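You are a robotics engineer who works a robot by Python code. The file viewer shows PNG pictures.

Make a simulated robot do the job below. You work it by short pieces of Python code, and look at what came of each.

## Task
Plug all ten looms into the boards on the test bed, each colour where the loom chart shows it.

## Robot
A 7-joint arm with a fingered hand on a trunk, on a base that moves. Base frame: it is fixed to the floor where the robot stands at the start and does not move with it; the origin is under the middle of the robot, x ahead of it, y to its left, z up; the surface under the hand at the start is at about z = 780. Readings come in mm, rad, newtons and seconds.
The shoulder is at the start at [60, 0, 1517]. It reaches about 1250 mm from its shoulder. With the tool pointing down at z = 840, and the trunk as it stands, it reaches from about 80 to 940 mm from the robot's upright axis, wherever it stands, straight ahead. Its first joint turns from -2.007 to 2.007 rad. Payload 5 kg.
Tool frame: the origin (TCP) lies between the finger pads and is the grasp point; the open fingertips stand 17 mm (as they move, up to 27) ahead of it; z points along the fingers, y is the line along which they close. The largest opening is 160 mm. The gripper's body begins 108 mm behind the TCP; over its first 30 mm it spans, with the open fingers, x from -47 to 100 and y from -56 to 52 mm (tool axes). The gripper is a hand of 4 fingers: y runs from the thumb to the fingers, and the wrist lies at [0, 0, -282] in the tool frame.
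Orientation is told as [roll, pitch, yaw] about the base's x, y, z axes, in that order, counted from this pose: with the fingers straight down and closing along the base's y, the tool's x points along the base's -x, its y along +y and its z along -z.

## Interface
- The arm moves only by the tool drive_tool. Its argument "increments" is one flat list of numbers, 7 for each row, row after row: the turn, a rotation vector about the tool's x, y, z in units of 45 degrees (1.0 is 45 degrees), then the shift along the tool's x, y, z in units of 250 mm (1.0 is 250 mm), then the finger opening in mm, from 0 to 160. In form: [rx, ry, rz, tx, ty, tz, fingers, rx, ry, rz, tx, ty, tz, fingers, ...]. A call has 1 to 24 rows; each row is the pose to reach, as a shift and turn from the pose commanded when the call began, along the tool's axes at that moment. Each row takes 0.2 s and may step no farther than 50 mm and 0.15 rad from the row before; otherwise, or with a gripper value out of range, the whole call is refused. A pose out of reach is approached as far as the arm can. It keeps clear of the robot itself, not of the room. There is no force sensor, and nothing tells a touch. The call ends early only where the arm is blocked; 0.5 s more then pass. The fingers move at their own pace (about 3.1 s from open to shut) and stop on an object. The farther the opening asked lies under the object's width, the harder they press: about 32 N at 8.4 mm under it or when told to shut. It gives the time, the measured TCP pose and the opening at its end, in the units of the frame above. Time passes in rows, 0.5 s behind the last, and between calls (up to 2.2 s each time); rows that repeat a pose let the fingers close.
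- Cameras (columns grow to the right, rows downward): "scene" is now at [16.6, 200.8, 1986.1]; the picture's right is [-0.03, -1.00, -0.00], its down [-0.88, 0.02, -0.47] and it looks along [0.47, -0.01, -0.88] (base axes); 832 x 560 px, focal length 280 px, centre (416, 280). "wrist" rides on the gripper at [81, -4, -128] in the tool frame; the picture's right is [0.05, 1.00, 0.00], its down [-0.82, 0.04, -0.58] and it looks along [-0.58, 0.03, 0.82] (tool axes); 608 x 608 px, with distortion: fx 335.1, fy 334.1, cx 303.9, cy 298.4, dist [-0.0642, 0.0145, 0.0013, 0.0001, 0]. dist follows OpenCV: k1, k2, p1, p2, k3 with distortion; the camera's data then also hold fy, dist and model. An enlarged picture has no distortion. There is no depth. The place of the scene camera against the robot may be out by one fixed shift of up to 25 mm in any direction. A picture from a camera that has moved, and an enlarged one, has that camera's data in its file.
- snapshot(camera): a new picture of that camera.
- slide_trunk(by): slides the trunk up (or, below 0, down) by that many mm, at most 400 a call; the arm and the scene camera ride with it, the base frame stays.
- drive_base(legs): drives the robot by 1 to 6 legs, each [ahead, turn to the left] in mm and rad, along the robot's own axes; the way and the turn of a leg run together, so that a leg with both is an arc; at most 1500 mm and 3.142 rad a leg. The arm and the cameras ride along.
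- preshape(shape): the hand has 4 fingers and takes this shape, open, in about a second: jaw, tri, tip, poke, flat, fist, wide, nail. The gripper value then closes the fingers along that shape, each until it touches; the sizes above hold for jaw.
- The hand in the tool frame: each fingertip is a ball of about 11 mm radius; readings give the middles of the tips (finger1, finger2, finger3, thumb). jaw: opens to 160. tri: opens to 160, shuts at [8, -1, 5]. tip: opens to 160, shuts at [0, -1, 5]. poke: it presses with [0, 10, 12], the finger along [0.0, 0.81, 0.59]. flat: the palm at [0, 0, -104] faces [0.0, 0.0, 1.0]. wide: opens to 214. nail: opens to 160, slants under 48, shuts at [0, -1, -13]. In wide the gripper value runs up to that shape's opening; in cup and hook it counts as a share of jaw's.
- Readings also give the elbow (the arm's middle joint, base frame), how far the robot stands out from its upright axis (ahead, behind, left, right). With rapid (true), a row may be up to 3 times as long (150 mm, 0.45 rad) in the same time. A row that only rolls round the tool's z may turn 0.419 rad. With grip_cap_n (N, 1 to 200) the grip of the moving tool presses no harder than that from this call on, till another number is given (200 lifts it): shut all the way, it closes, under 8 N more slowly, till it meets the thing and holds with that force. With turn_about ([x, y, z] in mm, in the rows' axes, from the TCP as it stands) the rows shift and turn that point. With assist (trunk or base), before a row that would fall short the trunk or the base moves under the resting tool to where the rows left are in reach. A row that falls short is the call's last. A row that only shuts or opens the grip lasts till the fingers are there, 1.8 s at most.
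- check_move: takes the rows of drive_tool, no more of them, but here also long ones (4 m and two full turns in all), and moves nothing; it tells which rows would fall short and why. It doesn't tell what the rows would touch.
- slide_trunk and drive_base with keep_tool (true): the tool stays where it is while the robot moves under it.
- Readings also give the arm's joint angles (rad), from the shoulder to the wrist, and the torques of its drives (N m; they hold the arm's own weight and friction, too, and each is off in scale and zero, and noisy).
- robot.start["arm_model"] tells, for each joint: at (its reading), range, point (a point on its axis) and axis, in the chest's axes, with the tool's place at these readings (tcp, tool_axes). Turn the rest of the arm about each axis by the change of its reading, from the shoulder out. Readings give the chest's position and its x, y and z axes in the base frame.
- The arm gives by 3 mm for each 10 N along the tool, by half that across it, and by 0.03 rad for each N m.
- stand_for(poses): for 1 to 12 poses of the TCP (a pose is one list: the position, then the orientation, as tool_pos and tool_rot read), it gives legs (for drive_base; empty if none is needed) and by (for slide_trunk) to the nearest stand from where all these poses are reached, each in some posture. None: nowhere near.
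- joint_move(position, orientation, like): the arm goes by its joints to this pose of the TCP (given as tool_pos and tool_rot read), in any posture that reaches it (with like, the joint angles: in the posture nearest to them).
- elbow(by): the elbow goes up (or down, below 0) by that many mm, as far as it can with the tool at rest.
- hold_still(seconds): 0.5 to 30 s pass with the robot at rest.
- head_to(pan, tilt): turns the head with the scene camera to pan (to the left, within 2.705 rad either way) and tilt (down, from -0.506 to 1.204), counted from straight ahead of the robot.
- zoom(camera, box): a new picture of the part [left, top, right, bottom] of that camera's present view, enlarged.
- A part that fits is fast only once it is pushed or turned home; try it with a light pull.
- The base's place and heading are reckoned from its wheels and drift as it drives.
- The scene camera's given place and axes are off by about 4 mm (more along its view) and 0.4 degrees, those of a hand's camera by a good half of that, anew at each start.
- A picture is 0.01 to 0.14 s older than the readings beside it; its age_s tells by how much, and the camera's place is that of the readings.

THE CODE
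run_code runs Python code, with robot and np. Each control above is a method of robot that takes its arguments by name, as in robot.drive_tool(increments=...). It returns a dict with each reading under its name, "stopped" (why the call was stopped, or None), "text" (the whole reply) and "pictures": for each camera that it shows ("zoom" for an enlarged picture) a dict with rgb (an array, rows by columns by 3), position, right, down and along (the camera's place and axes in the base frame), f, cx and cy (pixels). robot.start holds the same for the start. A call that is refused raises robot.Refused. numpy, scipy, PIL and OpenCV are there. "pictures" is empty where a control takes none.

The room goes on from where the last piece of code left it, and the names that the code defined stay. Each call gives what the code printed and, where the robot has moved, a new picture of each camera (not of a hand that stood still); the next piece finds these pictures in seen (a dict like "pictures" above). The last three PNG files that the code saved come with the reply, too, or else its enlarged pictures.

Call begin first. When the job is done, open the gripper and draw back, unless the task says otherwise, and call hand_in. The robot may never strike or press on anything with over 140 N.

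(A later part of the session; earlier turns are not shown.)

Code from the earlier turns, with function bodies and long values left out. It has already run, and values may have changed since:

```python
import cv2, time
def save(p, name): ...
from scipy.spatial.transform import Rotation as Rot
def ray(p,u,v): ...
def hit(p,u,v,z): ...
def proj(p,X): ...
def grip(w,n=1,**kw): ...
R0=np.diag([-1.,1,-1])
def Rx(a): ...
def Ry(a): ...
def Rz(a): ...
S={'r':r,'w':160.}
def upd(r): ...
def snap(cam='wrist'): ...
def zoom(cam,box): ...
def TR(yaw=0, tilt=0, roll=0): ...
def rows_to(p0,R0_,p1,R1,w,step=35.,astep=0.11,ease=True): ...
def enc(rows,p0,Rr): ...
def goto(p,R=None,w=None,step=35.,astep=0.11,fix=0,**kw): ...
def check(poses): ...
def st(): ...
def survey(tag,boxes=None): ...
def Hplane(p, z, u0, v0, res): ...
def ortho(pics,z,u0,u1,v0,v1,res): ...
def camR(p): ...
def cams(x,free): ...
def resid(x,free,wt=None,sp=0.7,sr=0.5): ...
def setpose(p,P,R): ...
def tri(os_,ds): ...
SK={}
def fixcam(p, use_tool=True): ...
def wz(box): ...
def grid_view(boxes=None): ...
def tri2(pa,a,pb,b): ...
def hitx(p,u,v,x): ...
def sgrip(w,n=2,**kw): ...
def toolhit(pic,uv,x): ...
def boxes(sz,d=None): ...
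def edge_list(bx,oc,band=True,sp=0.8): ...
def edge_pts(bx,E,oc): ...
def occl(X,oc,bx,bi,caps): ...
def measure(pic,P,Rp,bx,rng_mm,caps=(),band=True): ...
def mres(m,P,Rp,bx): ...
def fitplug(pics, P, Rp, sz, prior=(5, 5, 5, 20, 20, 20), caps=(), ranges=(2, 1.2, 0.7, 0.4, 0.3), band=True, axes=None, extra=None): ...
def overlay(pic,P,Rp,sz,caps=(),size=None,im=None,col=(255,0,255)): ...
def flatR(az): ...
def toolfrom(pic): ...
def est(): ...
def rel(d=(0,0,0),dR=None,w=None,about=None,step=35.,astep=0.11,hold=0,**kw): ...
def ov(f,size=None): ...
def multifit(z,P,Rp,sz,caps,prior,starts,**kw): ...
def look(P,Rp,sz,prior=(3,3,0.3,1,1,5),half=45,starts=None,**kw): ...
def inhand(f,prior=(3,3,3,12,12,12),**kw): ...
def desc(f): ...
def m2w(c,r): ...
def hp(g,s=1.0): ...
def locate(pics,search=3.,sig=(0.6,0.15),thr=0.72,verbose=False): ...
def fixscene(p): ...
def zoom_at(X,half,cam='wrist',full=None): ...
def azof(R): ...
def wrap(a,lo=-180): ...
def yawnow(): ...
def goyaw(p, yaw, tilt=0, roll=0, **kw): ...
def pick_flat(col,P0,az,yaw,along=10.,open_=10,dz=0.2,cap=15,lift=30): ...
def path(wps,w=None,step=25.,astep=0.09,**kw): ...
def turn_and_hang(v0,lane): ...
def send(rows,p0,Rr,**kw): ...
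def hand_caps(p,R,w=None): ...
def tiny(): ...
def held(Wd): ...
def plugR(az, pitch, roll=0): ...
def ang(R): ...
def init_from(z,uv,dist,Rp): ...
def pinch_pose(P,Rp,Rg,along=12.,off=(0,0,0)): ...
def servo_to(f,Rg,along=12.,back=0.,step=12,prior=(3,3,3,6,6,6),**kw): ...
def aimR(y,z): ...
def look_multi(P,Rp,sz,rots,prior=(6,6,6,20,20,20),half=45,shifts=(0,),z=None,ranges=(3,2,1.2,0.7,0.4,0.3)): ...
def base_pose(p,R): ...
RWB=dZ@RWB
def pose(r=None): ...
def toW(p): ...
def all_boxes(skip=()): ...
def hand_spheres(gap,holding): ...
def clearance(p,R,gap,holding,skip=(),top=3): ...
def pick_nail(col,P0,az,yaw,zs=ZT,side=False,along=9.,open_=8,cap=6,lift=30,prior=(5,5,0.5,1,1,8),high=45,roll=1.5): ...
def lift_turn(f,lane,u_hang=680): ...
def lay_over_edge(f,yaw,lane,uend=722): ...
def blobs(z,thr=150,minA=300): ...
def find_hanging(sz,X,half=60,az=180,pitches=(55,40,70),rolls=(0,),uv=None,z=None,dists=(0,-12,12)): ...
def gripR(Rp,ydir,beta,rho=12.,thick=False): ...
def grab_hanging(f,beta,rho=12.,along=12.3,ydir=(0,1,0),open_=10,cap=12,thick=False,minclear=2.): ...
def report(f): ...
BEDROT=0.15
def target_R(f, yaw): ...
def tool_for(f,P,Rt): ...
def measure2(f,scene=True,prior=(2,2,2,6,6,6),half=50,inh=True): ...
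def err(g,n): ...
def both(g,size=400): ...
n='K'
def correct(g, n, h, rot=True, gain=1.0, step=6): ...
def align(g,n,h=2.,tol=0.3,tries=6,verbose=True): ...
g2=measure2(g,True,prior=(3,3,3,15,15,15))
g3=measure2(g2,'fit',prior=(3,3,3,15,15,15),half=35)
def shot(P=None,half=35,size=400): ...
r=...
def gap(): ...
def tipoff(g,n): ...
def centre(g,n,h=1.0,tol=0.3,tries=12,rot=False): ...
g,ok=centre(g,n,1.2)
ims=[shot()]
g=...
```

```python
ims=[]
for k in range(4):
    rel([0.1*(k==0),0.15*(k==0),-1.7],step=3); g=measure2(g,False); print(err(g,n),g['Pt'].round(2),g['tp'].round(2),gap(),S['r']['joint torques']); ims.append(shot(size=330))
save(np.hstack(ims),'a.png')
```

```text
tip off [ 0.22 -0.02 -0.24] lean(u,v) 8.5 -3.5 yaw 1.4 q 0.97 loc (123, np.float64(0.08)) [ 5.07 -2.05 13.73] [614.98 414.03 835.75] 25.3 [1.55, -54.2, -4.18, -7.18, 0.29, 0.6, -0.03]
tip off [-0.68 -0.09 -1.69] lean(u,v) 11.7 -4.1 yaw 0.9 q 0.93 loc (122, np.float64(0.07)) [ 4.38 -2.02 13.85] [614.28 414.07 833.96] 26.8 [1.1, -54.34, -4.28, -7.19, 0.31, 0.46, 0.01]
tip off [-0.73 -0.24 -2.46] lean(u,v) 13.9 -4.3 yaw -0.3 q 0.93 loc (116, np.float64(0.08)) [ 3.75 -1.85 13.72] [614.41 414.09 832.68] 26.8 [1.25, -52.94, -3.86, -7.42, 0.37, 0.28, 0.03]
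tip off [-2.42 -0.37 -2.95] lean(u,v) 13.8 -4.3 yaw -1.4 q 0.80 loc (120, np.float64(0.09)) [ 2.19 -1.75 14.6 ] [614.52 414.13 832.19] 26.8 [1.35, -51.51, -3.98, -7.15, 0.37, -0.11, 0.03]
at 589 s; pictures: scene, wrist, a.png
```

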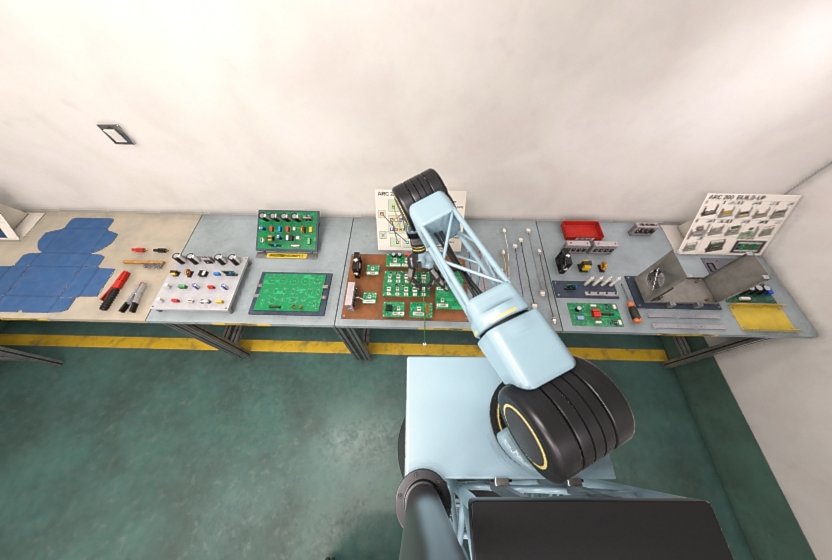

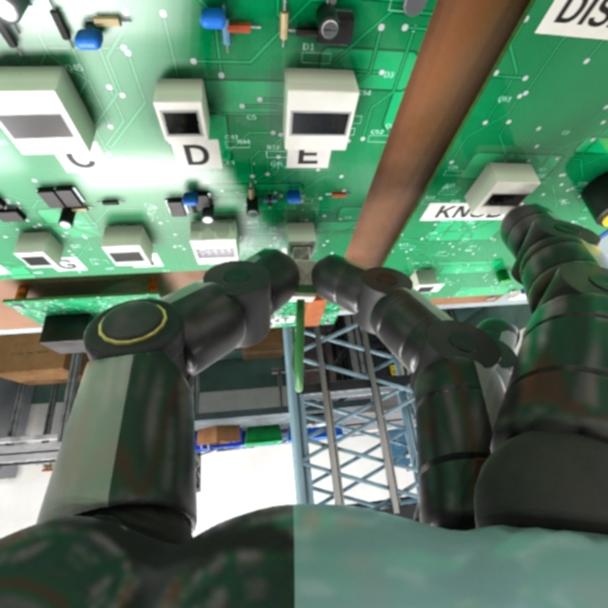

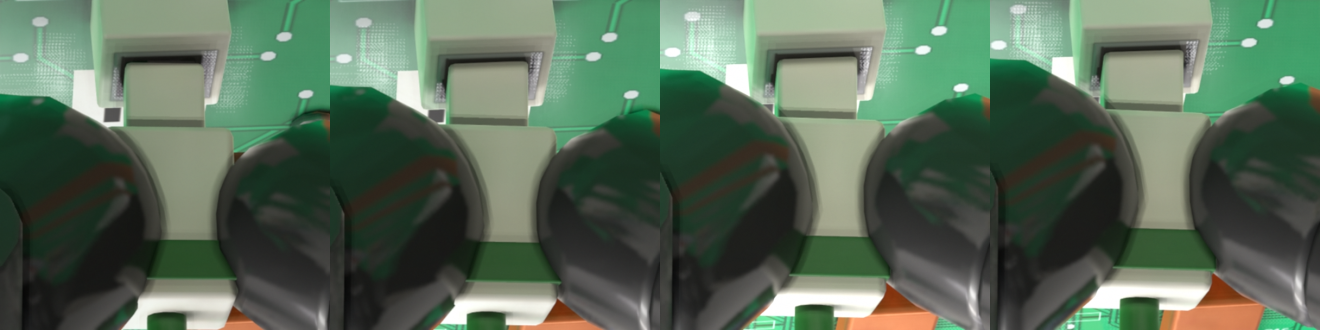

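```python
ims=[]
for k in range(3):
    rel([1.6,-0.3,0.6],step=3); g=measure2(g,False,prior=(1.5,1.5,1.5,8,8,8)); print(err(g,n),g['Pt'].round(2),g['tp'].round(2),gap(),S['r']['joint torques']); ims.append(shot(size=330))
s_=zoom_at(SK[n]+[0,0,10],10,'scene'); ims.append(cv2.resize(s_['rgb'][:,136:696],(330,330)))
save(np.hstack(ims),'a.png'); report(g)
```

```text
tip off [-3.71 -0.49 -3.79] lean(u,v) 9.3 -4.4 yaw -1.4 q 0.83 loc (119, np.float64(0.09)) [ 0.64 -1.73 15.92] [615.88 414.19 831.83] 26.8 [1.56, -51.96, -4.52, -8.14, 0.31, -0.56, 0.03]
tip off [-4.92 -0.6  -4.36] lean(u,v) 6.5 -4.0 yaw -1.3 q 0.78 loc (114, np.float64(0.08)) [-0.45 -1.83 17.15] [616.65 414.04 831.85] 26.8 [1.45, -53.42, -4.99, -8.45, 0.21, -0.49, 0.05]
tip off [-3.43 -0.5  -3.85] lean(u,v) 6.2 -3.0 yaw -0.5 q 0.82 loc (107, np.float64(0.1)) [ 0.23 -2.08 16.41] [617.24 413.66 832.1 ] 26.8 [2.78, -54.56, -5.73, -9.03, -0.04, -0.33, -0.01]
 in hand Pt [ 0.23 -2.08 16.41] nose_t [ 0.584 -0.066  0.809] wid_t [-0.007  0.996  0.087] q 0.82 | finger in plug [ 6.9 14.5 -9.7] thumb [  6.4 -12.4  -9.5]
at 592 s; pictures: scene, wrist, a.png
```

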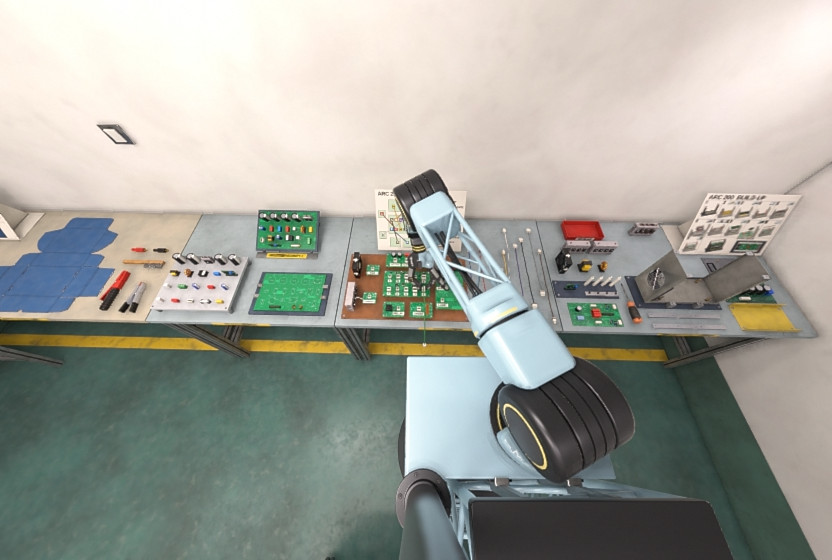

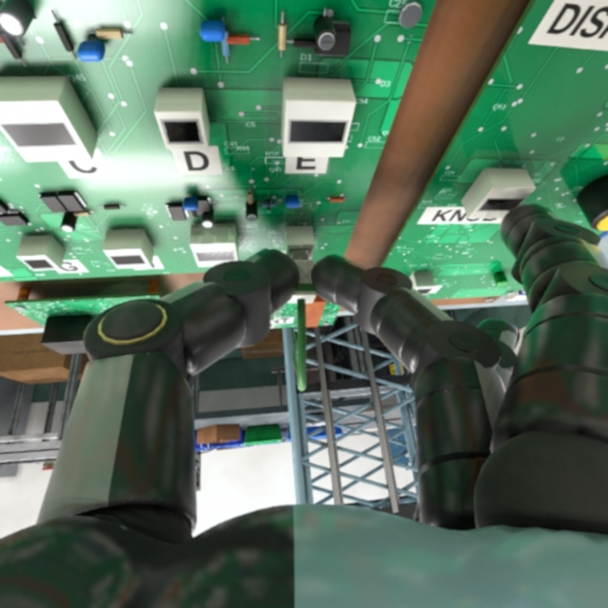

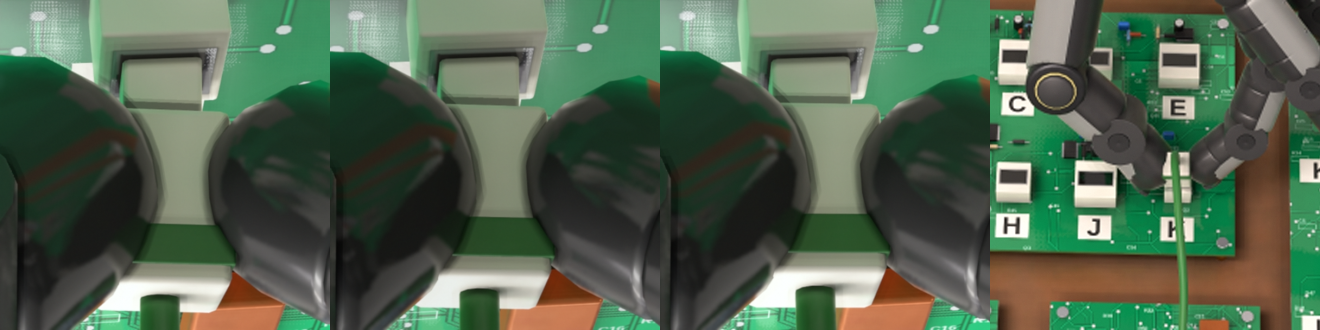

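```python
_measure0=measure
CLIP=[None]
def measure(pic,P,Rp,bx,rng_mm,caps=(),band=True):
    m=_measure0(pic,P,Rp,bx,rng_mm,caps,band)
    if m is not None and CLIP[0] is not None:
        X,_,_=edge_pts(bx,m['E'],Rp.T@(pic['position']-P)); ok=(X@Rp.T+P)[:,2]>CLIP[0]
        if ok.sum()<5: return m
        for k in ('E','q','nv','wt','uv'): m[k]=m[k][ok]
    return m
def measure_in(g,n,half=45,depths=None,sp=0.35):
    # pose of a plug whose nose is in socket n
    X=SK[n]; z=zoom_at(X+[0,0,12],half); L=locate([wz([104,10,404,310]),wz([244,10,544,310])],search=2.5)
    if L is not None and L['n']>=12: z=setpose(z,L['P'],L['R'])
    p,R=toolfrom(z); caps=hand_caps(p,R)
    def extra(P,Rp):
        a=Rp[:,2]; return ((P+a*(X[2]-P[2])/a[2])-X)[:2]/sp
    CLIP[0]=X[2]+0.6; best=None; Rup=Rz(BEDROT)@R0; Rup=Rup if Rup[:,1]@g['R'][:,1]>0 else Rz(180)@Rup
    h0=np.clip((p+R@g['Pt'])[2]-X[2],0,8) if depths is None else None
    try:
        for h in ([h0,min(h0+1.5,8),max(h0-1.5,0),min(h0+3,8),max(h0-3,0)] if depths is None else depths):
            for Rp in (g['R'],Rup):
                f=fitplug([z],X-Rp[:,2]*h,Rp,g['sz'],prior=(2,2,2,6,6,4),caps=caps,extra=extra,ranges=(1.5,1.0,0.6,0.4,0.3))
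                if best is None or f['q']>best['q']: best=f
            if best['q']>0.9: break
    finally: CLIP[0]=None
    f=best; f.update(pic=z,tp=p,tR=R,caps=caps,sz=g['sz'],Wd=g.get('Wd'),loc=None if L is None else (L['n'],round(float(L['med']),2)),Pt=R.T@(f['P']-p),Rt=R.T@f['R']); f['h']=f['P'][2]-X[2]; return f
def errin(g,n):
    w=g['R'][:,1]*np.sign(g['R'][1,1]); a=g['R'][:,2]
    return 'to go %.2f lean(u,v) %.1f %.1f yaw %.1f q %.2f loc %s Pt %s tool z %.1f gap %.1f tq %s'%(g['h'],np.degrees(a[0]),np.degrees(a[1]),np.degrees(-w[0])-BEDROT,g['q'],g['loc'],g['Pt'].round(1),g['tp'][2],gap(),[S['r']['joint torques'][i] for i in (1,3,5)])
g=measure_in(g,n,depths=[6,5,7]); print(errin(g,n)); report(g); save(ov(g,500),'a.png')
```

```text
to go 5.77 lean(u,v) 6.8 -3.3 yaw -0.2 q 0.97 loc (127, 0.09) Pt [ 2.5 -2.3 13.1] tool z 832.1 gap 26.8 tq [-54.56, -9.03, -0.33]
 in hand Pt [ 2.5  -2.27 13.1 ] nose_t [ 0.592 -0.061  0.803] wid_t [-0.006  0.997  0.08 ] q 0.97 | finger in plug [ 3.1 15.  -8.3] thumb [  2.8 -11.8  -8.2]
at 592 s; pictures: a.png
```

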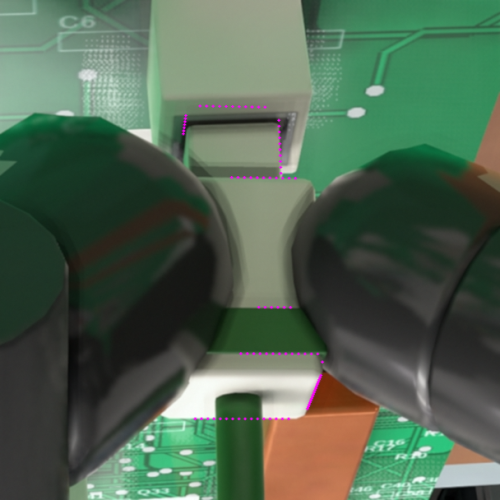

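```python
ims=[]
sgrip(0,4,grip_cap_n=30); g=measure_in(g,n); print(errin(g,n),S['r']['grip_width']); ims.append(ov(g,330))
for d in ([1.2,-0.3,0.3],[0.6,-0.3,-1.2],[0,0,-1.5]):
    rel(d,step=3); g=measure_in(g,n); print(errin(g,n)); ims.append(ov(g,330))
save(np.hstack(ims),'a.png'); report(g)
```

```text
to go 5.79 lean(u,v) 5.6 -3.4 yaw 0.0 q 0.97 loc (117, 0.08) Pt [ 2.3 -2.1 12.8] tool z 831.7 gap 25.3 tq [-55.01, -9.34, -0.4] 7.6
to go 5.80 lean(u,v) 3.2 -2.9 yaw 0.1 q 1.00 loc (100, 0.09) Pt [ 1.8 -2.3 13.2] tool z 831.8 gap 25.3 tq [-58.08, -10.0, -0.48]
to go 5.87 lean(u,v) 1.6 -3.4 yaw -0.0 q 1.00 loc (100, 0.1) Pt [ 1.4 -2.1 13.1] tool z 831.6 gap 25.3 tq [-56.84, -10.54, -1.17]
to go 5.41 lean(u,v) 1.5 -3.0 yaw -0.2 q 1.00 loc (103, 0.08) Pt [ 1.3 -2.1 12.8] tool z 830.9 gap 25.2 tq [-53.77, -10.01, -1.4]
 in hand Pt [ 1.34 -2.08 12.84] nose_t [ 0.517 -0.07   0.853] wid_t [-0.005  0.996  0.085] q 1.00 | finger in plug [ 3.2 13.3 -7.7] thumb [  2.9 -11.9  -7.5]
at 596 s; pictures: scene, wrist, a.png
```

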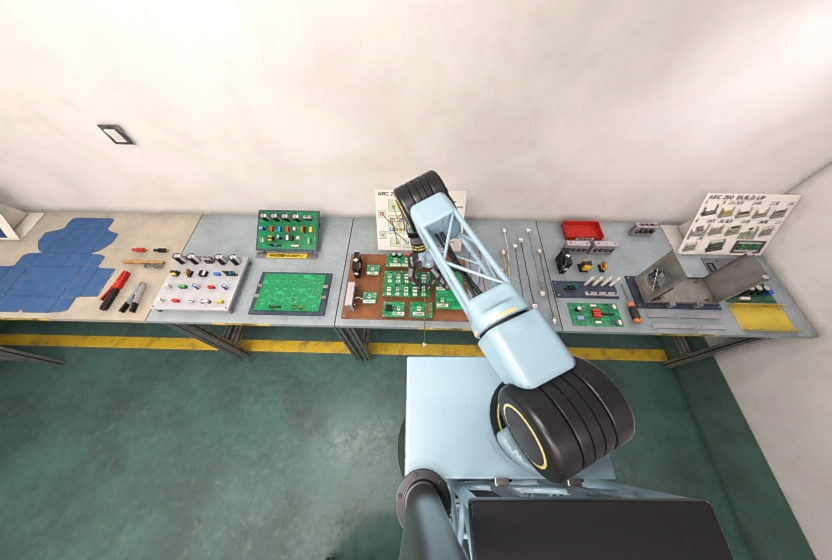

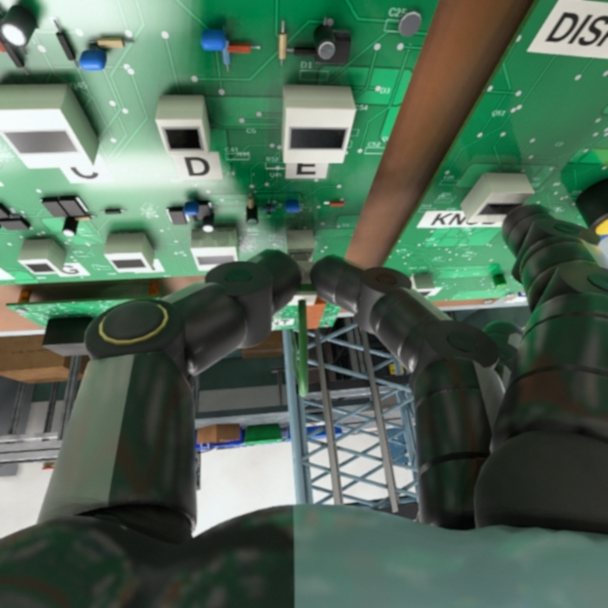

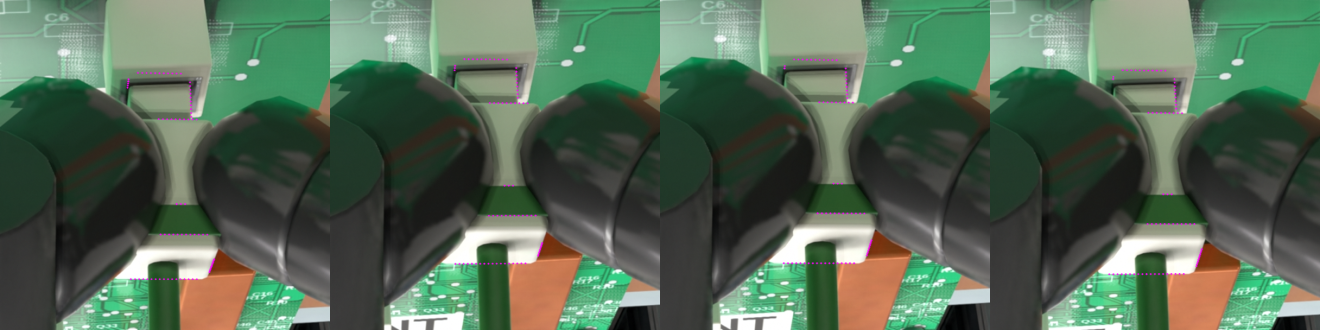

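```python
AM=robot.start['arm_model']
def jac(r=None):
    r=r or S['r']; q=np.array(r['joint angles'])-np.array(AM['at']); pts=np.array(AM['point'],float); axs=np.array(AM['axis'],float); tcp=np.array(AM['tcp'],float)
    for i in range(7):
        Ri=Rot.from_rotvec(axs[i]/np.linalg.norm(axs[i])*q[i]).as_matrix()
        pts[i+1:]=(pts[i+1:]-pts[i])@Ri.T+pts[i]; axs[i+1:]=axs[i+1:]@Ri.T; tcp=Ri@(tcp-pts[i])+pts[i]
    Rc=RWB@np.array(r['chest axes']).T
    return Rc@np.cross(axs,tcp-pts).T/1000.
TS=np.array([0.8,1.2,0.6,0.5,0.15,0.25,0.1])
def force(t0):
    J=jac(); dt=np.array(S['r']['joint torques'])-np.array(t0)
    return -np.linalg.lstsq(J.T/TS[:,None],dt/TS,rcond=None)[0]     # force on the hand, W frame
T0=[1.3,-54.3,-4.4,-7.4,0.25,0.65,0]
print(g['tp'],force(T0))
ims=[]
for d in ([-1.8,0.3,0],[-0.7,0,-1.5],[0,0,-1.5]):
    rel(d,step=3); g=measure_in(g,n); print(errin(g,n),g['tp'].round(1),force(T0).round(1)); ims.append(ov(g,330))
save(np.hstack(ims),'a.png'); report(g)
```

```text
[618.657 413.722 830.881] [-5.749  0.95   5.212]
to go 4.97 lean(u,v) 3.3 -3.4 yaw -0.1 q 1.00 loc (117, 0.09) Pt [ 1.7 -2.  12.7] tool z 830.5 gap 25.2 tq [-54.42, -9.14, -1.14] [618.1 413.9 830.5] [-4.3 -0.   4.8]
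to go 4.60 lean(u,v) 4.0 -3.6 yaw -0.4 q 0.99 loc (73, 0.11) Pt [ 1.9 -1.9 12.6] tool z 830.1 gap 25.2 tq [-53.37, -8.79, -1.18] [617.8 414.  830.1] [-3.8 -0.2  6. ]
to go 3.98 lean(u,v) 4.0 -3.7 yaw -0.2 q 1.00 loc (109, 0.1) Pt [ 1.8 -1.8 12.4] tool z 829.3 gap 26.2 tq [-51.95, -8.64, -1.32] [617.9 414.  829.3] [-3.5 -0.3  7.7]
 in hand Pt [ 1.82 -1.79 12.43] nose_t [ 0.553 -0.058  0.831] wid_t [-0.008  0.997  0.075] q 1.00 | finger in plug [ 2.9 14.2 -7.4] thumb [  2.6 -12.1  -7.4]
at 597 s; pictures: scene, wrist, a.png
```

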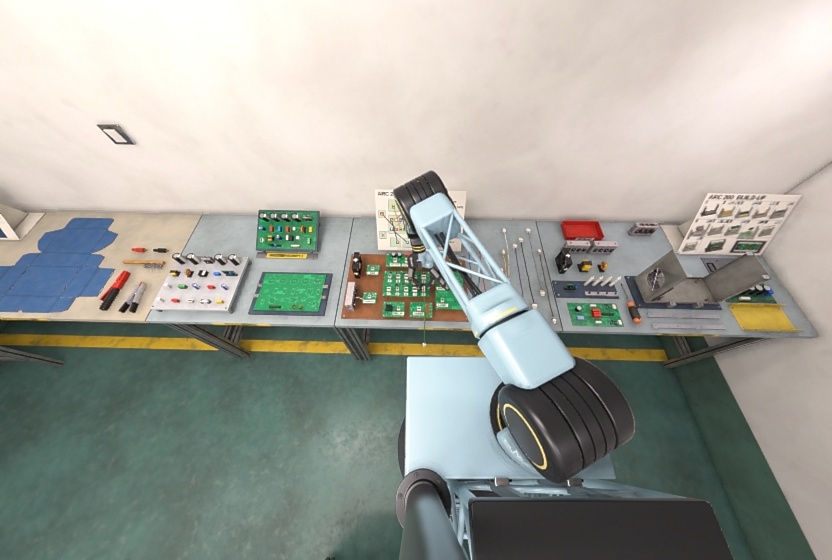

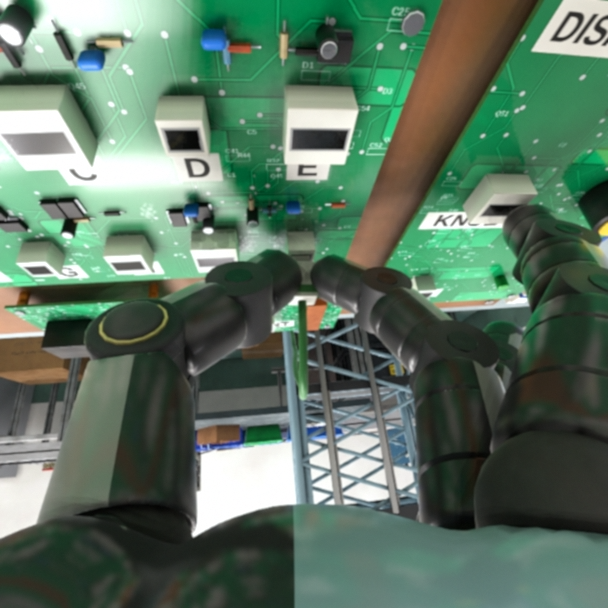

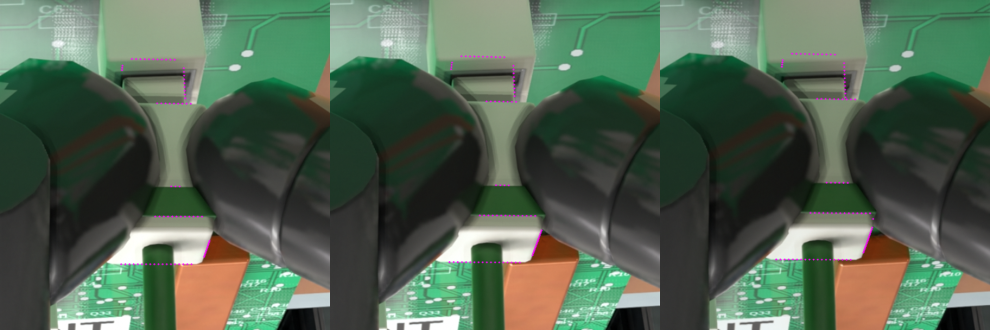

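```python
print(clearance(g['tp']-[0,0,4],g['tR'],26,True,skip=('sK',)))
ims=[]
for k in range(6):
    rel([0,0.1,-1.6],step=3); g=measure_in(g,n); F=force(T0); print(errin(g,n),g['tp'].round(1),F.round(1)); ims.append(ov(g,330))
    if g['h']<0.35 or F[2]>25: break
save(np.hstack(ims[-3:]),'a.png'); report(g)
```

```text
[(-6.1, 'sKNOB', 'outer+30'), (4.1, 'parts2', 'thumb'), (4.5, 'sJ', 'thumb')]
to go 2.00 lean(u,v) 3.8 -4.2 yaw -0.3 q 0.95 loc (97, 0.1) Pt [ 1.9 -1.7 12.5] tool z 827.4 gap 26.2 tq [-50.52, -8.5, -1.53] [618.  414.  827.4] [-3.5 -0.1  9.5]
to go 1.14 lean(u,v) 4.0 -3.6 yaw -0.3 q 1.00 loc (114, 0.09) Pt [ 1.9 -1.9 12.4] tool z 826.5 gap 25.6 tq [-49.4, -8.19, -1.64] [618.  413.8 826.5] [-3.7  1.3 10.5]
to go 0.30 lean(u,v) 3.8 -3.5 yaw -0.6 q 1.00 loc (109, 0.1) Pt [ 1.8 -1.8 12.3] tool z 825.5 gap 26.4 tq [-47.69, -6.81, -1.64] [618.  413.8 825.5] [-1.6  0.  13.2]
 in hand Pt [ 1.82 -1.79 12.26] nose_t [ 0.547 -0.071  0.834] wid_t [-0.007  0.996  0.089] q 1.00 | finger in plug [ 2.8 14.3 -7.4] thumb [  2.4 -12.2  -7.2]
at 599 s; pictures: scene, wrist, a.png
```

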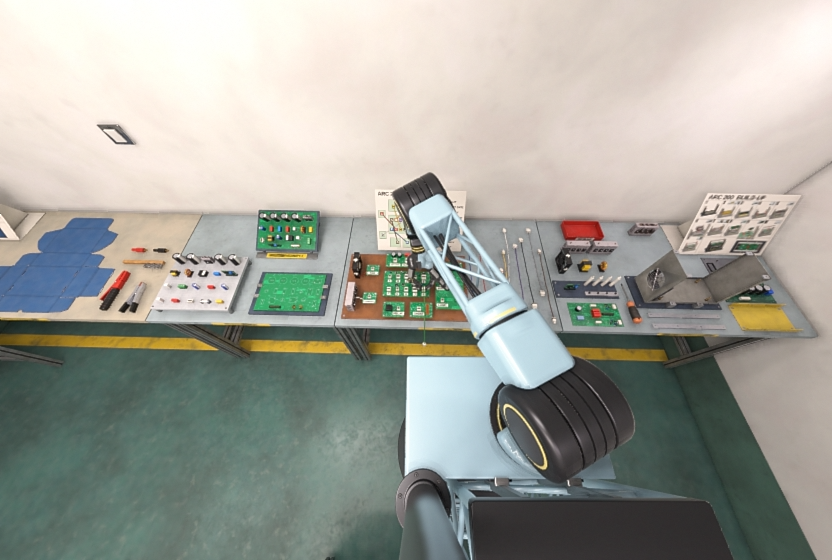

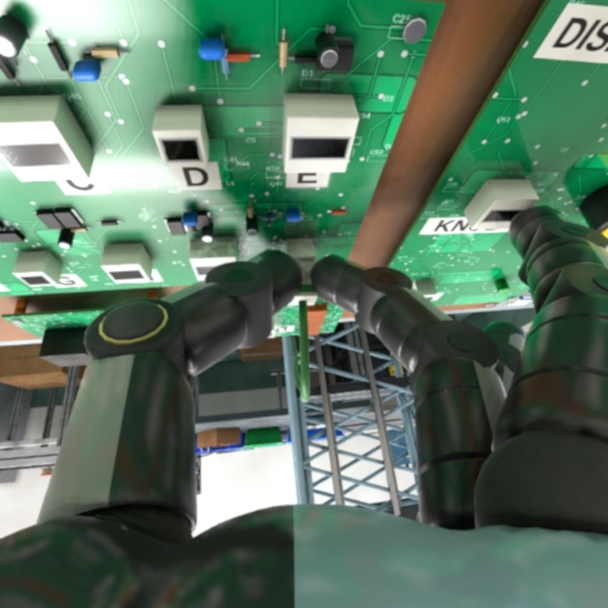

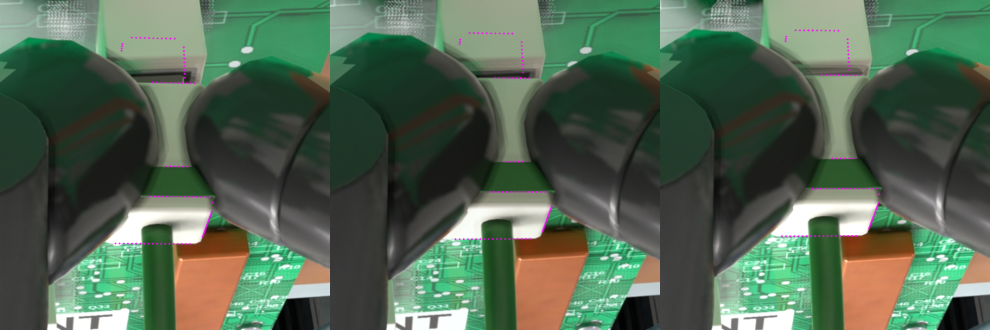

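```python
ims=[]
for d in ([0,0,-1.5],[-0.8,0,3],[-0.8,0,3],[-0.8,0,2.5],[0,0,1.5],[0,0,1.5]):
    rel(d,step=3); g=measure_in(g,n); F=force(T0); print(d,errin(g,n),F.round(1)); ims.append(ov(g,330))
    if F[2]<-4 or g['h']>1.5: break
save(np.hstack([ims[0]]+ims[-2:]),'a.png'); report(g)
```

```text
[0, 0, -1.5] to go -0.13 lean(u,v) 1.8 -2.8 yaw -0.4 q 1.00 loc (119, 0.09) Pt [ 1.4 -2.  12.4] tool z 825.0 gap 25.5 tq [-47.58, -8.0, -1.96] [-3.4  0.9 13.3]
[-0.8, 0, 3] to go -0.08 lean(u,v) 3.0 -2.7 yaw -0.2 q 0.96 loc (116, 0.1) Pt [ 1.9 -2.1 12.7] tool z 825.5 gap 25.5 tq [-52.17, -7.24, -0.3] [-0.8 -0.2  5.1]
[-0.8, 0, 3] to go 0.54 lean(u,v) 5.9 -3.0 yaw -0.0 q 1.00 loc (116, 0.08) Pt [ 2.7 -2.2 12.8] tool z 826.6 gap 26.2 tq [-56.74, -7.53, 0.9] [-0.1 -0.4 -2.5]
[-0.8, 0, 2.5] to go 1.38 lean(u,v) 8.2 -4.2 yaw -0.2 q 1.00 loc (106, 0.09) Pt [ 3.3 -2.  12.8] tool z 827.8 gap 26.2 tq [-59.43, -8.38, 1.57] [ 0.2 -1.9 -7.1]
 in hand Pt [ 3.26 -2.01 12.84] nose_t [ 0.609 -0.048  0.792] wid_t [-0.012  0.998  0.069] q 1.00 | finger in plug [ 2.4 13.7 -8.2] thumb [  2.2 -12.5  -8.5]
at 602 s; pictures: scene, wrist, a.png
```

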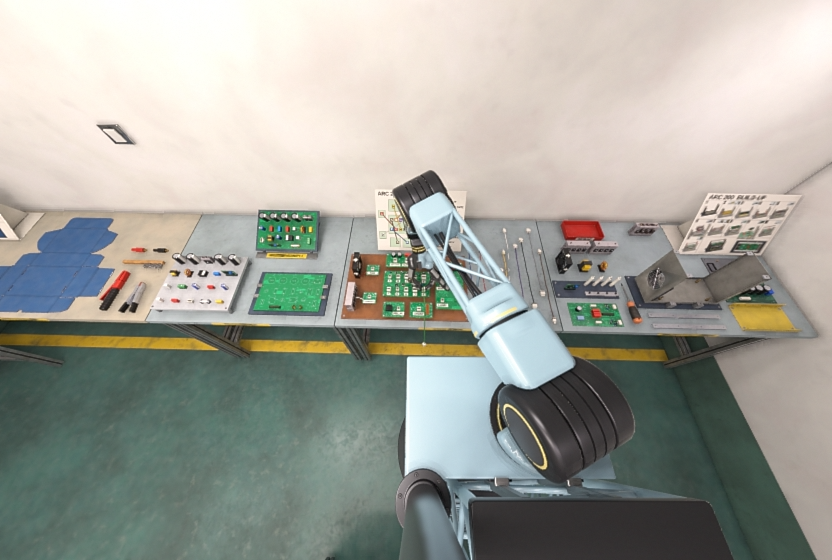

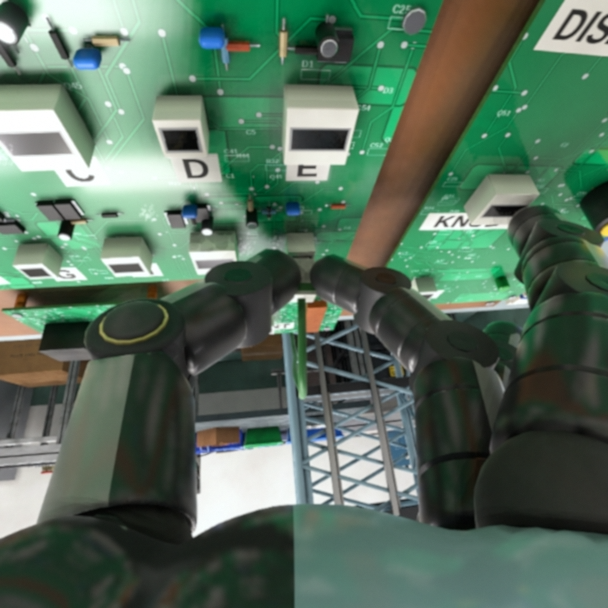

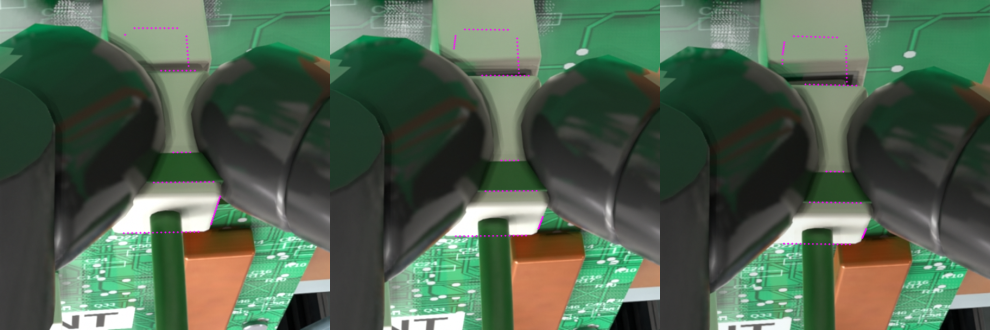

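```python
ims=[]
for d in ([1.2,-0.4,-4],[1.2,-0.4,-4],[0.5,-0.4,-3],[0,0,-2]):
    rel(d,step=3); g=measure_in(g,n); F=force(T0); print(d,errin(g,n),F.round(1))
    if F[2]>22: break
ims.append(ov(g,400))
rel([-1,0,5.5],step=3); print(force(T0).round(1))
sgrip(20,4); g=measure_in(g,n,depths=[0,1]); print(errin(g,n)); ims.append(ov(g,400))
rel(-pose()[1][:,2]*30,step=8); g=measure_in(g,n,depths=[0,1]); print(errin(g,n)); ims.append(g['pic']['rgb'][104:504,104:504])
save(np.hstack(ims),'a.png')
```

```text
[1.2, -0.4, -4] to go 1.46 lean(u,v) 4.8 -3.9 yaw 0.3 q 1.00 loc (115, 0.09) Pt [ 2.2 -2.  12.9] tool z 827.4 gap 26.2 tq [-55.81, -9.11, -0.57] [-3.2 -1.4  2.4]
[1.2, -0.4, -4] to go 0.28 lean(u,v) 2.8 -4.0 yaw -0.1 q 1.00 loc (116, 0.1) Pt [ 1.5 -2.  12.8] tool z 825.8 gap 25.9 tq [-50.64, -9.4, -1.81] [-5.1  0.6  9.5]
[0.5, -0.4, -3] to go -0.38 lean(u,v) -0.7 -2.5 yaw -0.1 q 1.00 loc (118, 0.09) Pt [ 0.6 -2.1 12.6] tool z 824.6 gap 25.9 tq [-47.79, -9.37, -3.16] [-6.3  0.2 16.5]
[0, 0, -2] to go -0.53 lean(u,v) -2.4 -1.9 yaw -0.5 q 1.00 loc (129, 0.08) Pt [-0.1 -2.  12.3] tool z 823.8 gap 27.4 tq [-46.32, -9.86, -3.97] [-7.5 -0.3 20.2]
[-0.7  0.3  6.8]
to go -0.42 lean(u,v) 0.5 0.2 yaw -1.6 q 0.96 loc (135, 0.08) Pt [ 0.3 -4.5 12.3] tool z 824.4 gap 43.5 tq [-53.48, -8.56, -0.21]
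to go -0.32 lean(u,v) 0.3 -0.1 yaw -1.1 q 0.98 loc (166, 0.07) Pt [ 0.2 -1.  39.9] tool z 847.8 gap 47.1 tq [-53.98, -7.34, 0.78]
at 610 s; pictures: scene, wrist, a.png
```

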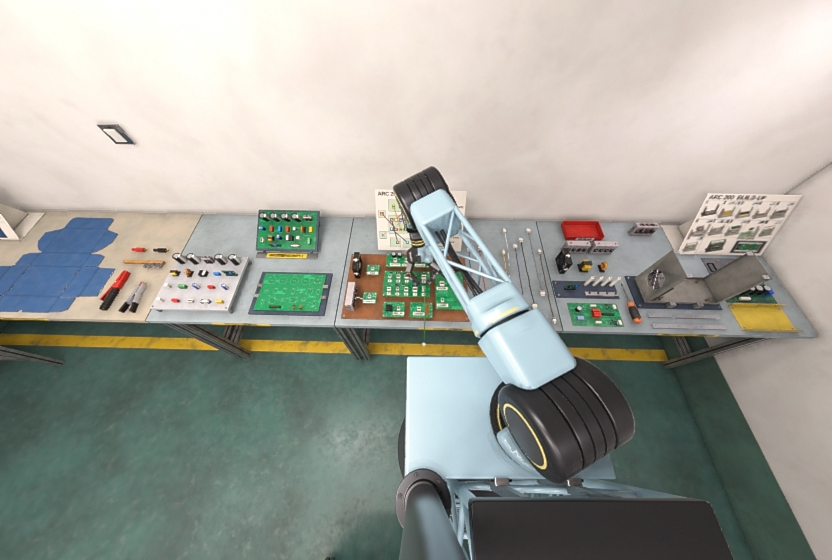

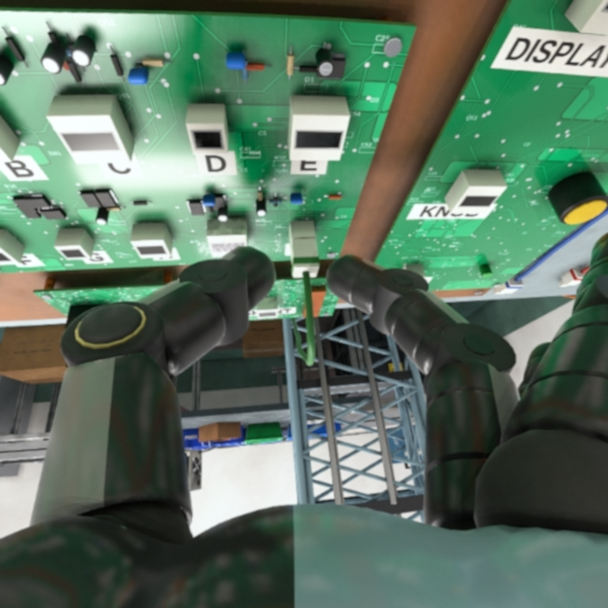

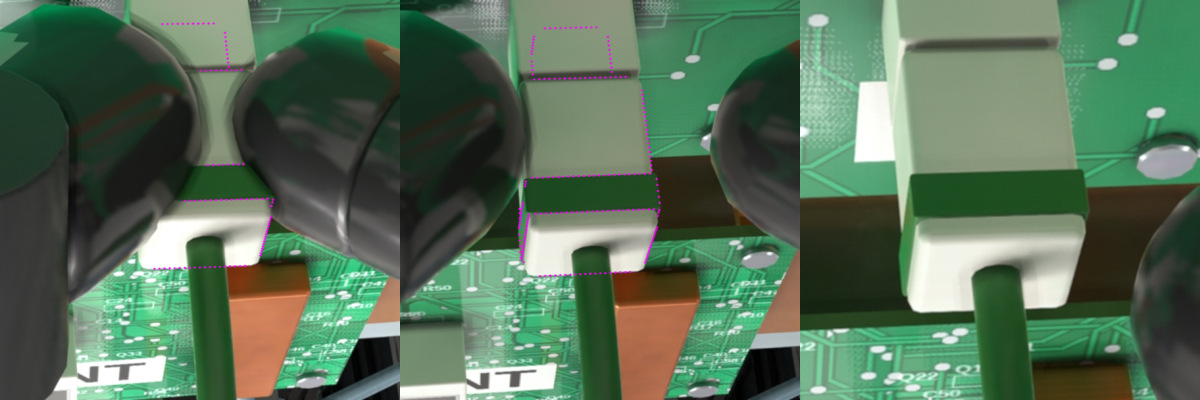

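```python
Rg=TR(-180+BEDROT,-15,0); print(clearance(pinch_pose(g['P'],g['R'],Rg,12.),Rg,31,True,skip=('sK',)))
rel(pinch_pose(g['P'],g['R'],Rg,12.)-Rg[:,2]*22-g['tp'],Rg@g['tR'].T,step=10); g=measure_in(g,n,depths=[0])
rel(pinch_pose(g['P'],g['R'],Rg,12.)-g['tp'],step=10); g=measure_in(g,n,depths=[0]); print(errin(g,n))
rel(pinch_pose(g['P'],g['R'],Rg,12.)-g['tp'],step=10); g=measure_in(g,n,depths=[0]); print(errin(g,n))
T0=S['r']['joint torques']
sgrip(0,6,grip_cap_n=30); g=measure_in(g,n,depths=[0]); print(errin(g,n),force(T0).round(1)); report(g); ims=[ov(g,400)]
for k in range(4):
    rel([0,0,1.8],step=3); g=measure_in(g,n,depths=[0,1]); F=force(T0); print(errin(g,n),F.round(1))
    if g['h']>0.8 or F[2]<-9: break
ims.append(ov(g,400)); save(np.hstack(ims),'a.png'); report(g)
```

```text
[(-6.7, 'sKNOB', 'outer+30'), (4.4, 'rightb', 'outer+30'), (8.0, 'sJ', 'thumb')]
to go -0.25 lean(u,v) -0.1 -0.3 yaw -0.5 q 0.99 loc (173, 0.07) Pt [ 2.5 -2.  17.2] tool z 830.6 gap 44.0 tq [-52.5, -4.83, 0.12]
to go -0.28 lean(u,v) -0.1 -0.3 yaw -0.5 q 0.99 loc (170, 0.07) Pt [ 2.3 -2.  16.2] tool z 829.4 gap 44.0 tq [-52.79, -5.33, 0.15]
to go 0.00 lean(u,v) -0.5 2.2 yaw -0.7 q 1.00 loc (146, 0.08) Pt [ 2.2 -2.  15.2] tool z 828.7 gap 29.3 tq [-54.16, -5.8, 0.18] [-0.5  0.4 -2.2]
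 in hand Pt [ 2.22 -1.99 15.18] nose_t [ 0.249 -0.042  0.968] wid_t [0.002 0.999 0.043] q 1.00 | finger in plug [  0.3  13.9 -10.2] thumb [  0.5 -15.5 -10.8]
to go 0.26 lean(u,v) 1.2 2.9 yaw -1.5 q 1.00 loc (148, 0.09) Pt [ 2.8 -2.1 15.2] tool z 829.2 gap 29.3 tq [-55.95, -5.3, 0.86] [ 1.  -0.3 -6.1]
to go 2.21 lean(u,v) 3.9 3.2 yaw -1.6 q 1.00 loc (150, 0.08) Pt [ 3.4 -2.  15.1] tool z 831.2 gap 29.8 tq [-55.51, -4.41, 1.28] [ 2.4 -0.3 -6.6]
 in hand Pt [ 3.44 -2.02 15.07] nose_t [ 0.322 -0.06   0.945] wid_t [-0.008  0.998  0.066] q 1.00 | finger in plug [  0.1  14.2 -10.8] thumb [ -0.1 -15.7 -10.8]
at 616 s; pictures: scene, wrist, a.png
```

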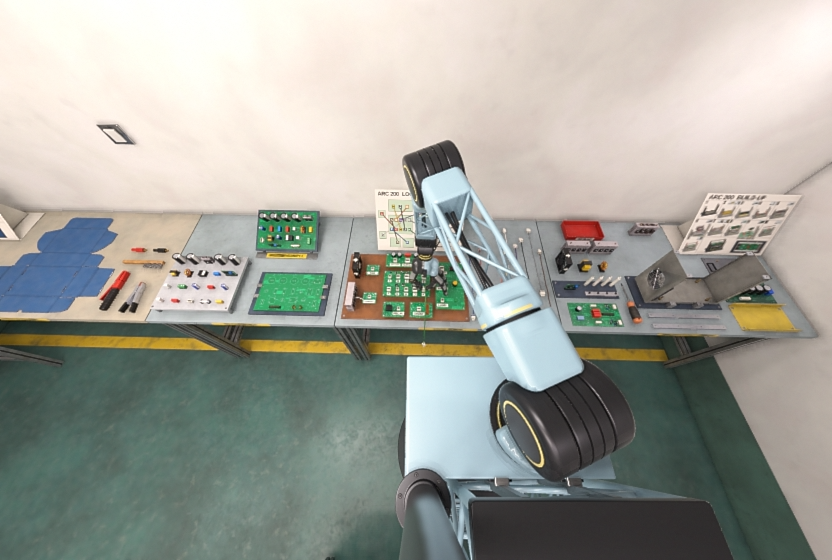

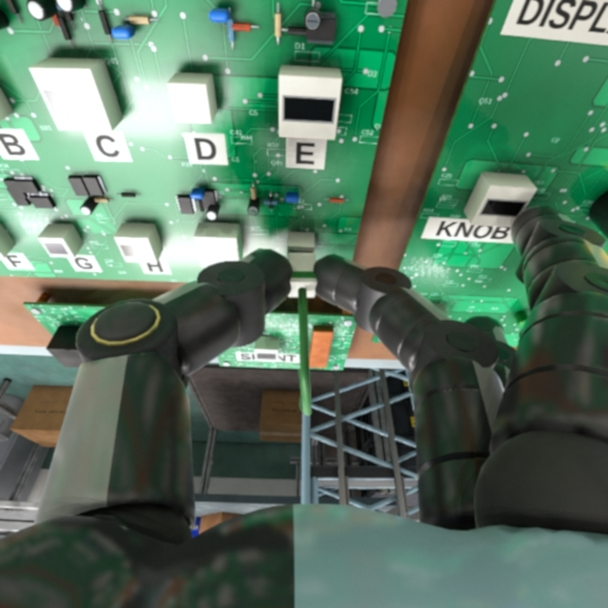

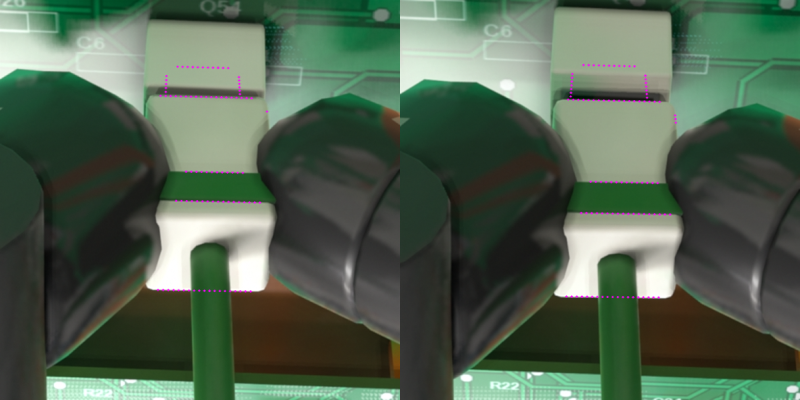

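```python
rel([0,0,-1.2],step=3); sgrip(15,4); print(gap(),S['r']['grip_width']); sgrip(15,3); print(gap(),S['r']['grip_width'])
sgrip(19,3); g=measure_in(g,n,depths=[2,1]); print(errin(g,n))
Rg=TR(-180+BEDROT,-15,10); print(clearance(pinch_pose(SK[n],g['R'],Rg,12.),Rg,31,True,skip=('sK',)))
for k in range(2): rel(pinch_pose(g['P'],g['R'],Rg,12.5)-g['tp'],Rg@g['tR'].T,step=10,astep=0.05); g=measure_in(g,n,depths=[2,1])
print(errin(g,n)); T0=S['r']['joint torques']
sgrip(0,6,grip_cap_n=35); g=measure_in(g,n); print(errin(g,n),force(T0).round(1)); report(g); tot=0
for k in range(9):
    F=force(T0); d=np.array([0.1*F[0],0.1*F[1],-2.]); rel(d,step=3); tot+=d; g=measure_in(g,n); F=force(T0); print(errin(g,n),F.round(1))
    if F[2]>28: break
ims=[ov(g,400)]; report(g)
for k in range(9):
    F=force(T0); d=np.array([0.1*F[0],0.1*F[1],4. if F[2]>10 else 1.5]); rel(d,step=4); g=measure_in(g,n); F=force(T0); print(errin(g,n),F.round(1))
    if g['h']>0.6 or F[2]<-10: break
ims.append(ov(g,400)); save(np.hstack(ims),'a.png')
```

```text
34.7 14.4
34.6 16.5
to go 2.31 lean(u,v) 3.5 0.1 yaw -0.7 q 1.00 loc (153, 0.09) Pt [ 3.6 -1.  16.1] tool z 832.3 gap 35.6 tq [-52.01, -5.37, 0.22]
[(6.4, 'sJ', 'thumb'), (8.1, 'parts2', 'thumb'), (9.8, 'main', 'thumb')]
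to go 2.26 lean(u,v) 3.7 0.5 yaw -0.8 q 0.99 loc (177, 0.07) Pt [ 3.8 -3.7 16.4] tool z 833.0 gap 40.6 tq [-52.24, -4.98, 0.35]
to go 2.32 lean(u,v) 3.5 0.2 yaw -0.6 q 1.00 loc (157, 0.07) Pt [ 3.9 -2.8 15.7] tool z 832.2 gap 29.6 tq [-53.26, -4.68, 0.37] [-0.8  2.6 -2.1]
 in hand Pt [ 3.92 -2.78 15.67] nose_t [ 0.312 -0.172  0.934] wid_t [0.036 0.985 0.169] q 1.00 | finger in plug [ -0.3  13.7 -13.2] thumb [ -0.3 -15.7  -9.8]
to go 2.34 lean(u,v) 3.4 0.2 yaw -0.6 q 1.00 loc (158, 0.08) Pt [ 3.8 -2.7 15.4] tool z 832.0 gap 29.6 tq [-50.32, -4.57, 0.01] [-1.3  3.1  2.4]
to go 2.32 lean(u,v) 3.9 -0.4 yaw -0.7 q 1.00 loc (162, 0.07) Pt [ 3.9 -2.2 14.8] tool z 831.3 gap 29.6 tq [-47.72, -4.34, -0.39] [-0.7  1.1  7.9]
to go 1.11 lean(u,v) 4.2 -0.3 yaw -0.5 q 1.00 loc (155, 0.08) Pt [ 4.  -2.2 14.7] tool z 830.0 gap 28.8 tq [-47.18, -4.08, -0.33] [-0.6  1.8  8.4]
to go 0.02 lean(u,v) 1.8 -0.3 yaw -0.7 q 1.00 loc (151, 0.08) Pt [ 3.4 -2.1 14.8] tool z 828.9 gap 28.8 tq [-47.89, -4.27, -0.57] [-1.3  2.1  8.2]
to go -0.09 lean(u,v) 1.4 -0.2 yaw -0.9 q 1.00 loc (143, 0.08) Pt [ 3.3 -2.  14.7] tool z 828.6 gap 28.8 tq [-44.34, -3.96, -0.72] [-1.   2.2 12.7]
to go -0.34 lean(u,v) 0.5 -0.4 yaw -1.0 q 1.00 loc (140, 0.07) Pt [ 3.  -1.8 14.5] tool z 828.0 gap 29.5 tq [-43.64, -5.08, -1.28] [-2.  -0.  15.8]
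to go -0.40 lean(u,v) 0.7 -0.4 yaw -1.0 q 1.00 loc (136, 0.08) Pt [ 3.  -1.6 14. ] tool z 827.5 gap 29.5 tq [-39.75, -3.3, -1.3] [-0.8  1.6 21. ]
to go -0.46 lean(u,v) -0.3 -0.3 yaw -1.2 q 1.00 loc (148, 0.08) Pt [ 2.6 -1.1 13.4] tool z 826.6 gap 29.5 tq [-38.85, -3.45, -1.99] [-2.6  3.4 23.3]
to go -0.50 lean(u,v) -0.3 -0.3 yaw -1.5 q 1.00 loc (150, 0.08) Pt [ 2.4  0.  12.2] tool z 825.3 gap 29.2 tq [-36.19, -3.28, -2.14] [-2.4  3.2 26.9]
 in hand Pt [ 2.43  0.01 12.24] nose_t [ 0.248 -0.163  0.955] wid_t [0.018 0.986 0.164] q 1.00 | finger in plug [-0.4 14.  -9.2] thumb [ -0.6 -15.1  -6.3]
to go -0.47 lean(u,v) 0.2 -0.5 yaw -1.7 q 1.00 loc (155, 0.08) Pt [ 2.7  0.  12.5] tool z 825.7 gap 29.2 tq [-41.7, -3.13, -0.84] [-0.1  1.7 16.8]
to go -0.35 lean(u,v) 0.6 -0.5 yaw -1.8 q 1.00 loc (145, 0.08) Pt [ 2.9 -0.1 12.8] tool z 826.1 gap 29.2 tq [-46.85, -4.17, -0.3] [-0.5  1.7  8.5]
to go -0.36 lean(u,v) 0.2 -0.5 yaw -1.8 q 1.00 loc (150, 0.08) Pt [ 2.8 -0.3 13.1] tool z 826.3 gap 29.2 tq [-48.95, -3.71, -0.17] [-0.1  1.6  6.2]
to go -0.23 lean(u,v) 1.1 -0.5 yaw -1.7 q 1.00 loc (152, 0.08) Pt [ 3.2 -0.5 13.3] tool z 826.8 gap 29.2 tq [-48.67, -2.8, 0.82] [2.2 2.  3. ]
to go -0.15 lean(u,v) 1.3 -0.5 yaw -1.7 q 1.00 loc (154, 0.08) Pt [ 3.2 -0.6 13.5] tool z 827.2 gap 29.2 tq [-52.26, -3.3, 0.85] [ 1.4  2.3 -1.6]
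to go 0.07 lean(u,v) 2.4 -1.2 yaw -0.8 q 1.00 loc (143, 0.08) Pt [ 3.5 -0.6 13.7] tool z 827.6 gap 29.2 tq [-54.48, -3.84, 1.22] [ 1.7  1.2 -5.5]
to go 1.00 lean(u,v) 4.8 -1.8 yaw -0.7 q 1.00 loc (144, 0.08) Pt [ 4.1 -0.5 13.7] tool z 828.6 gap 29.0 tq [-55.57, -3.39, 1.53] [ 2.7  0.7 -7.2]
at 631 s; pictures: scene, wrist, a.png
```

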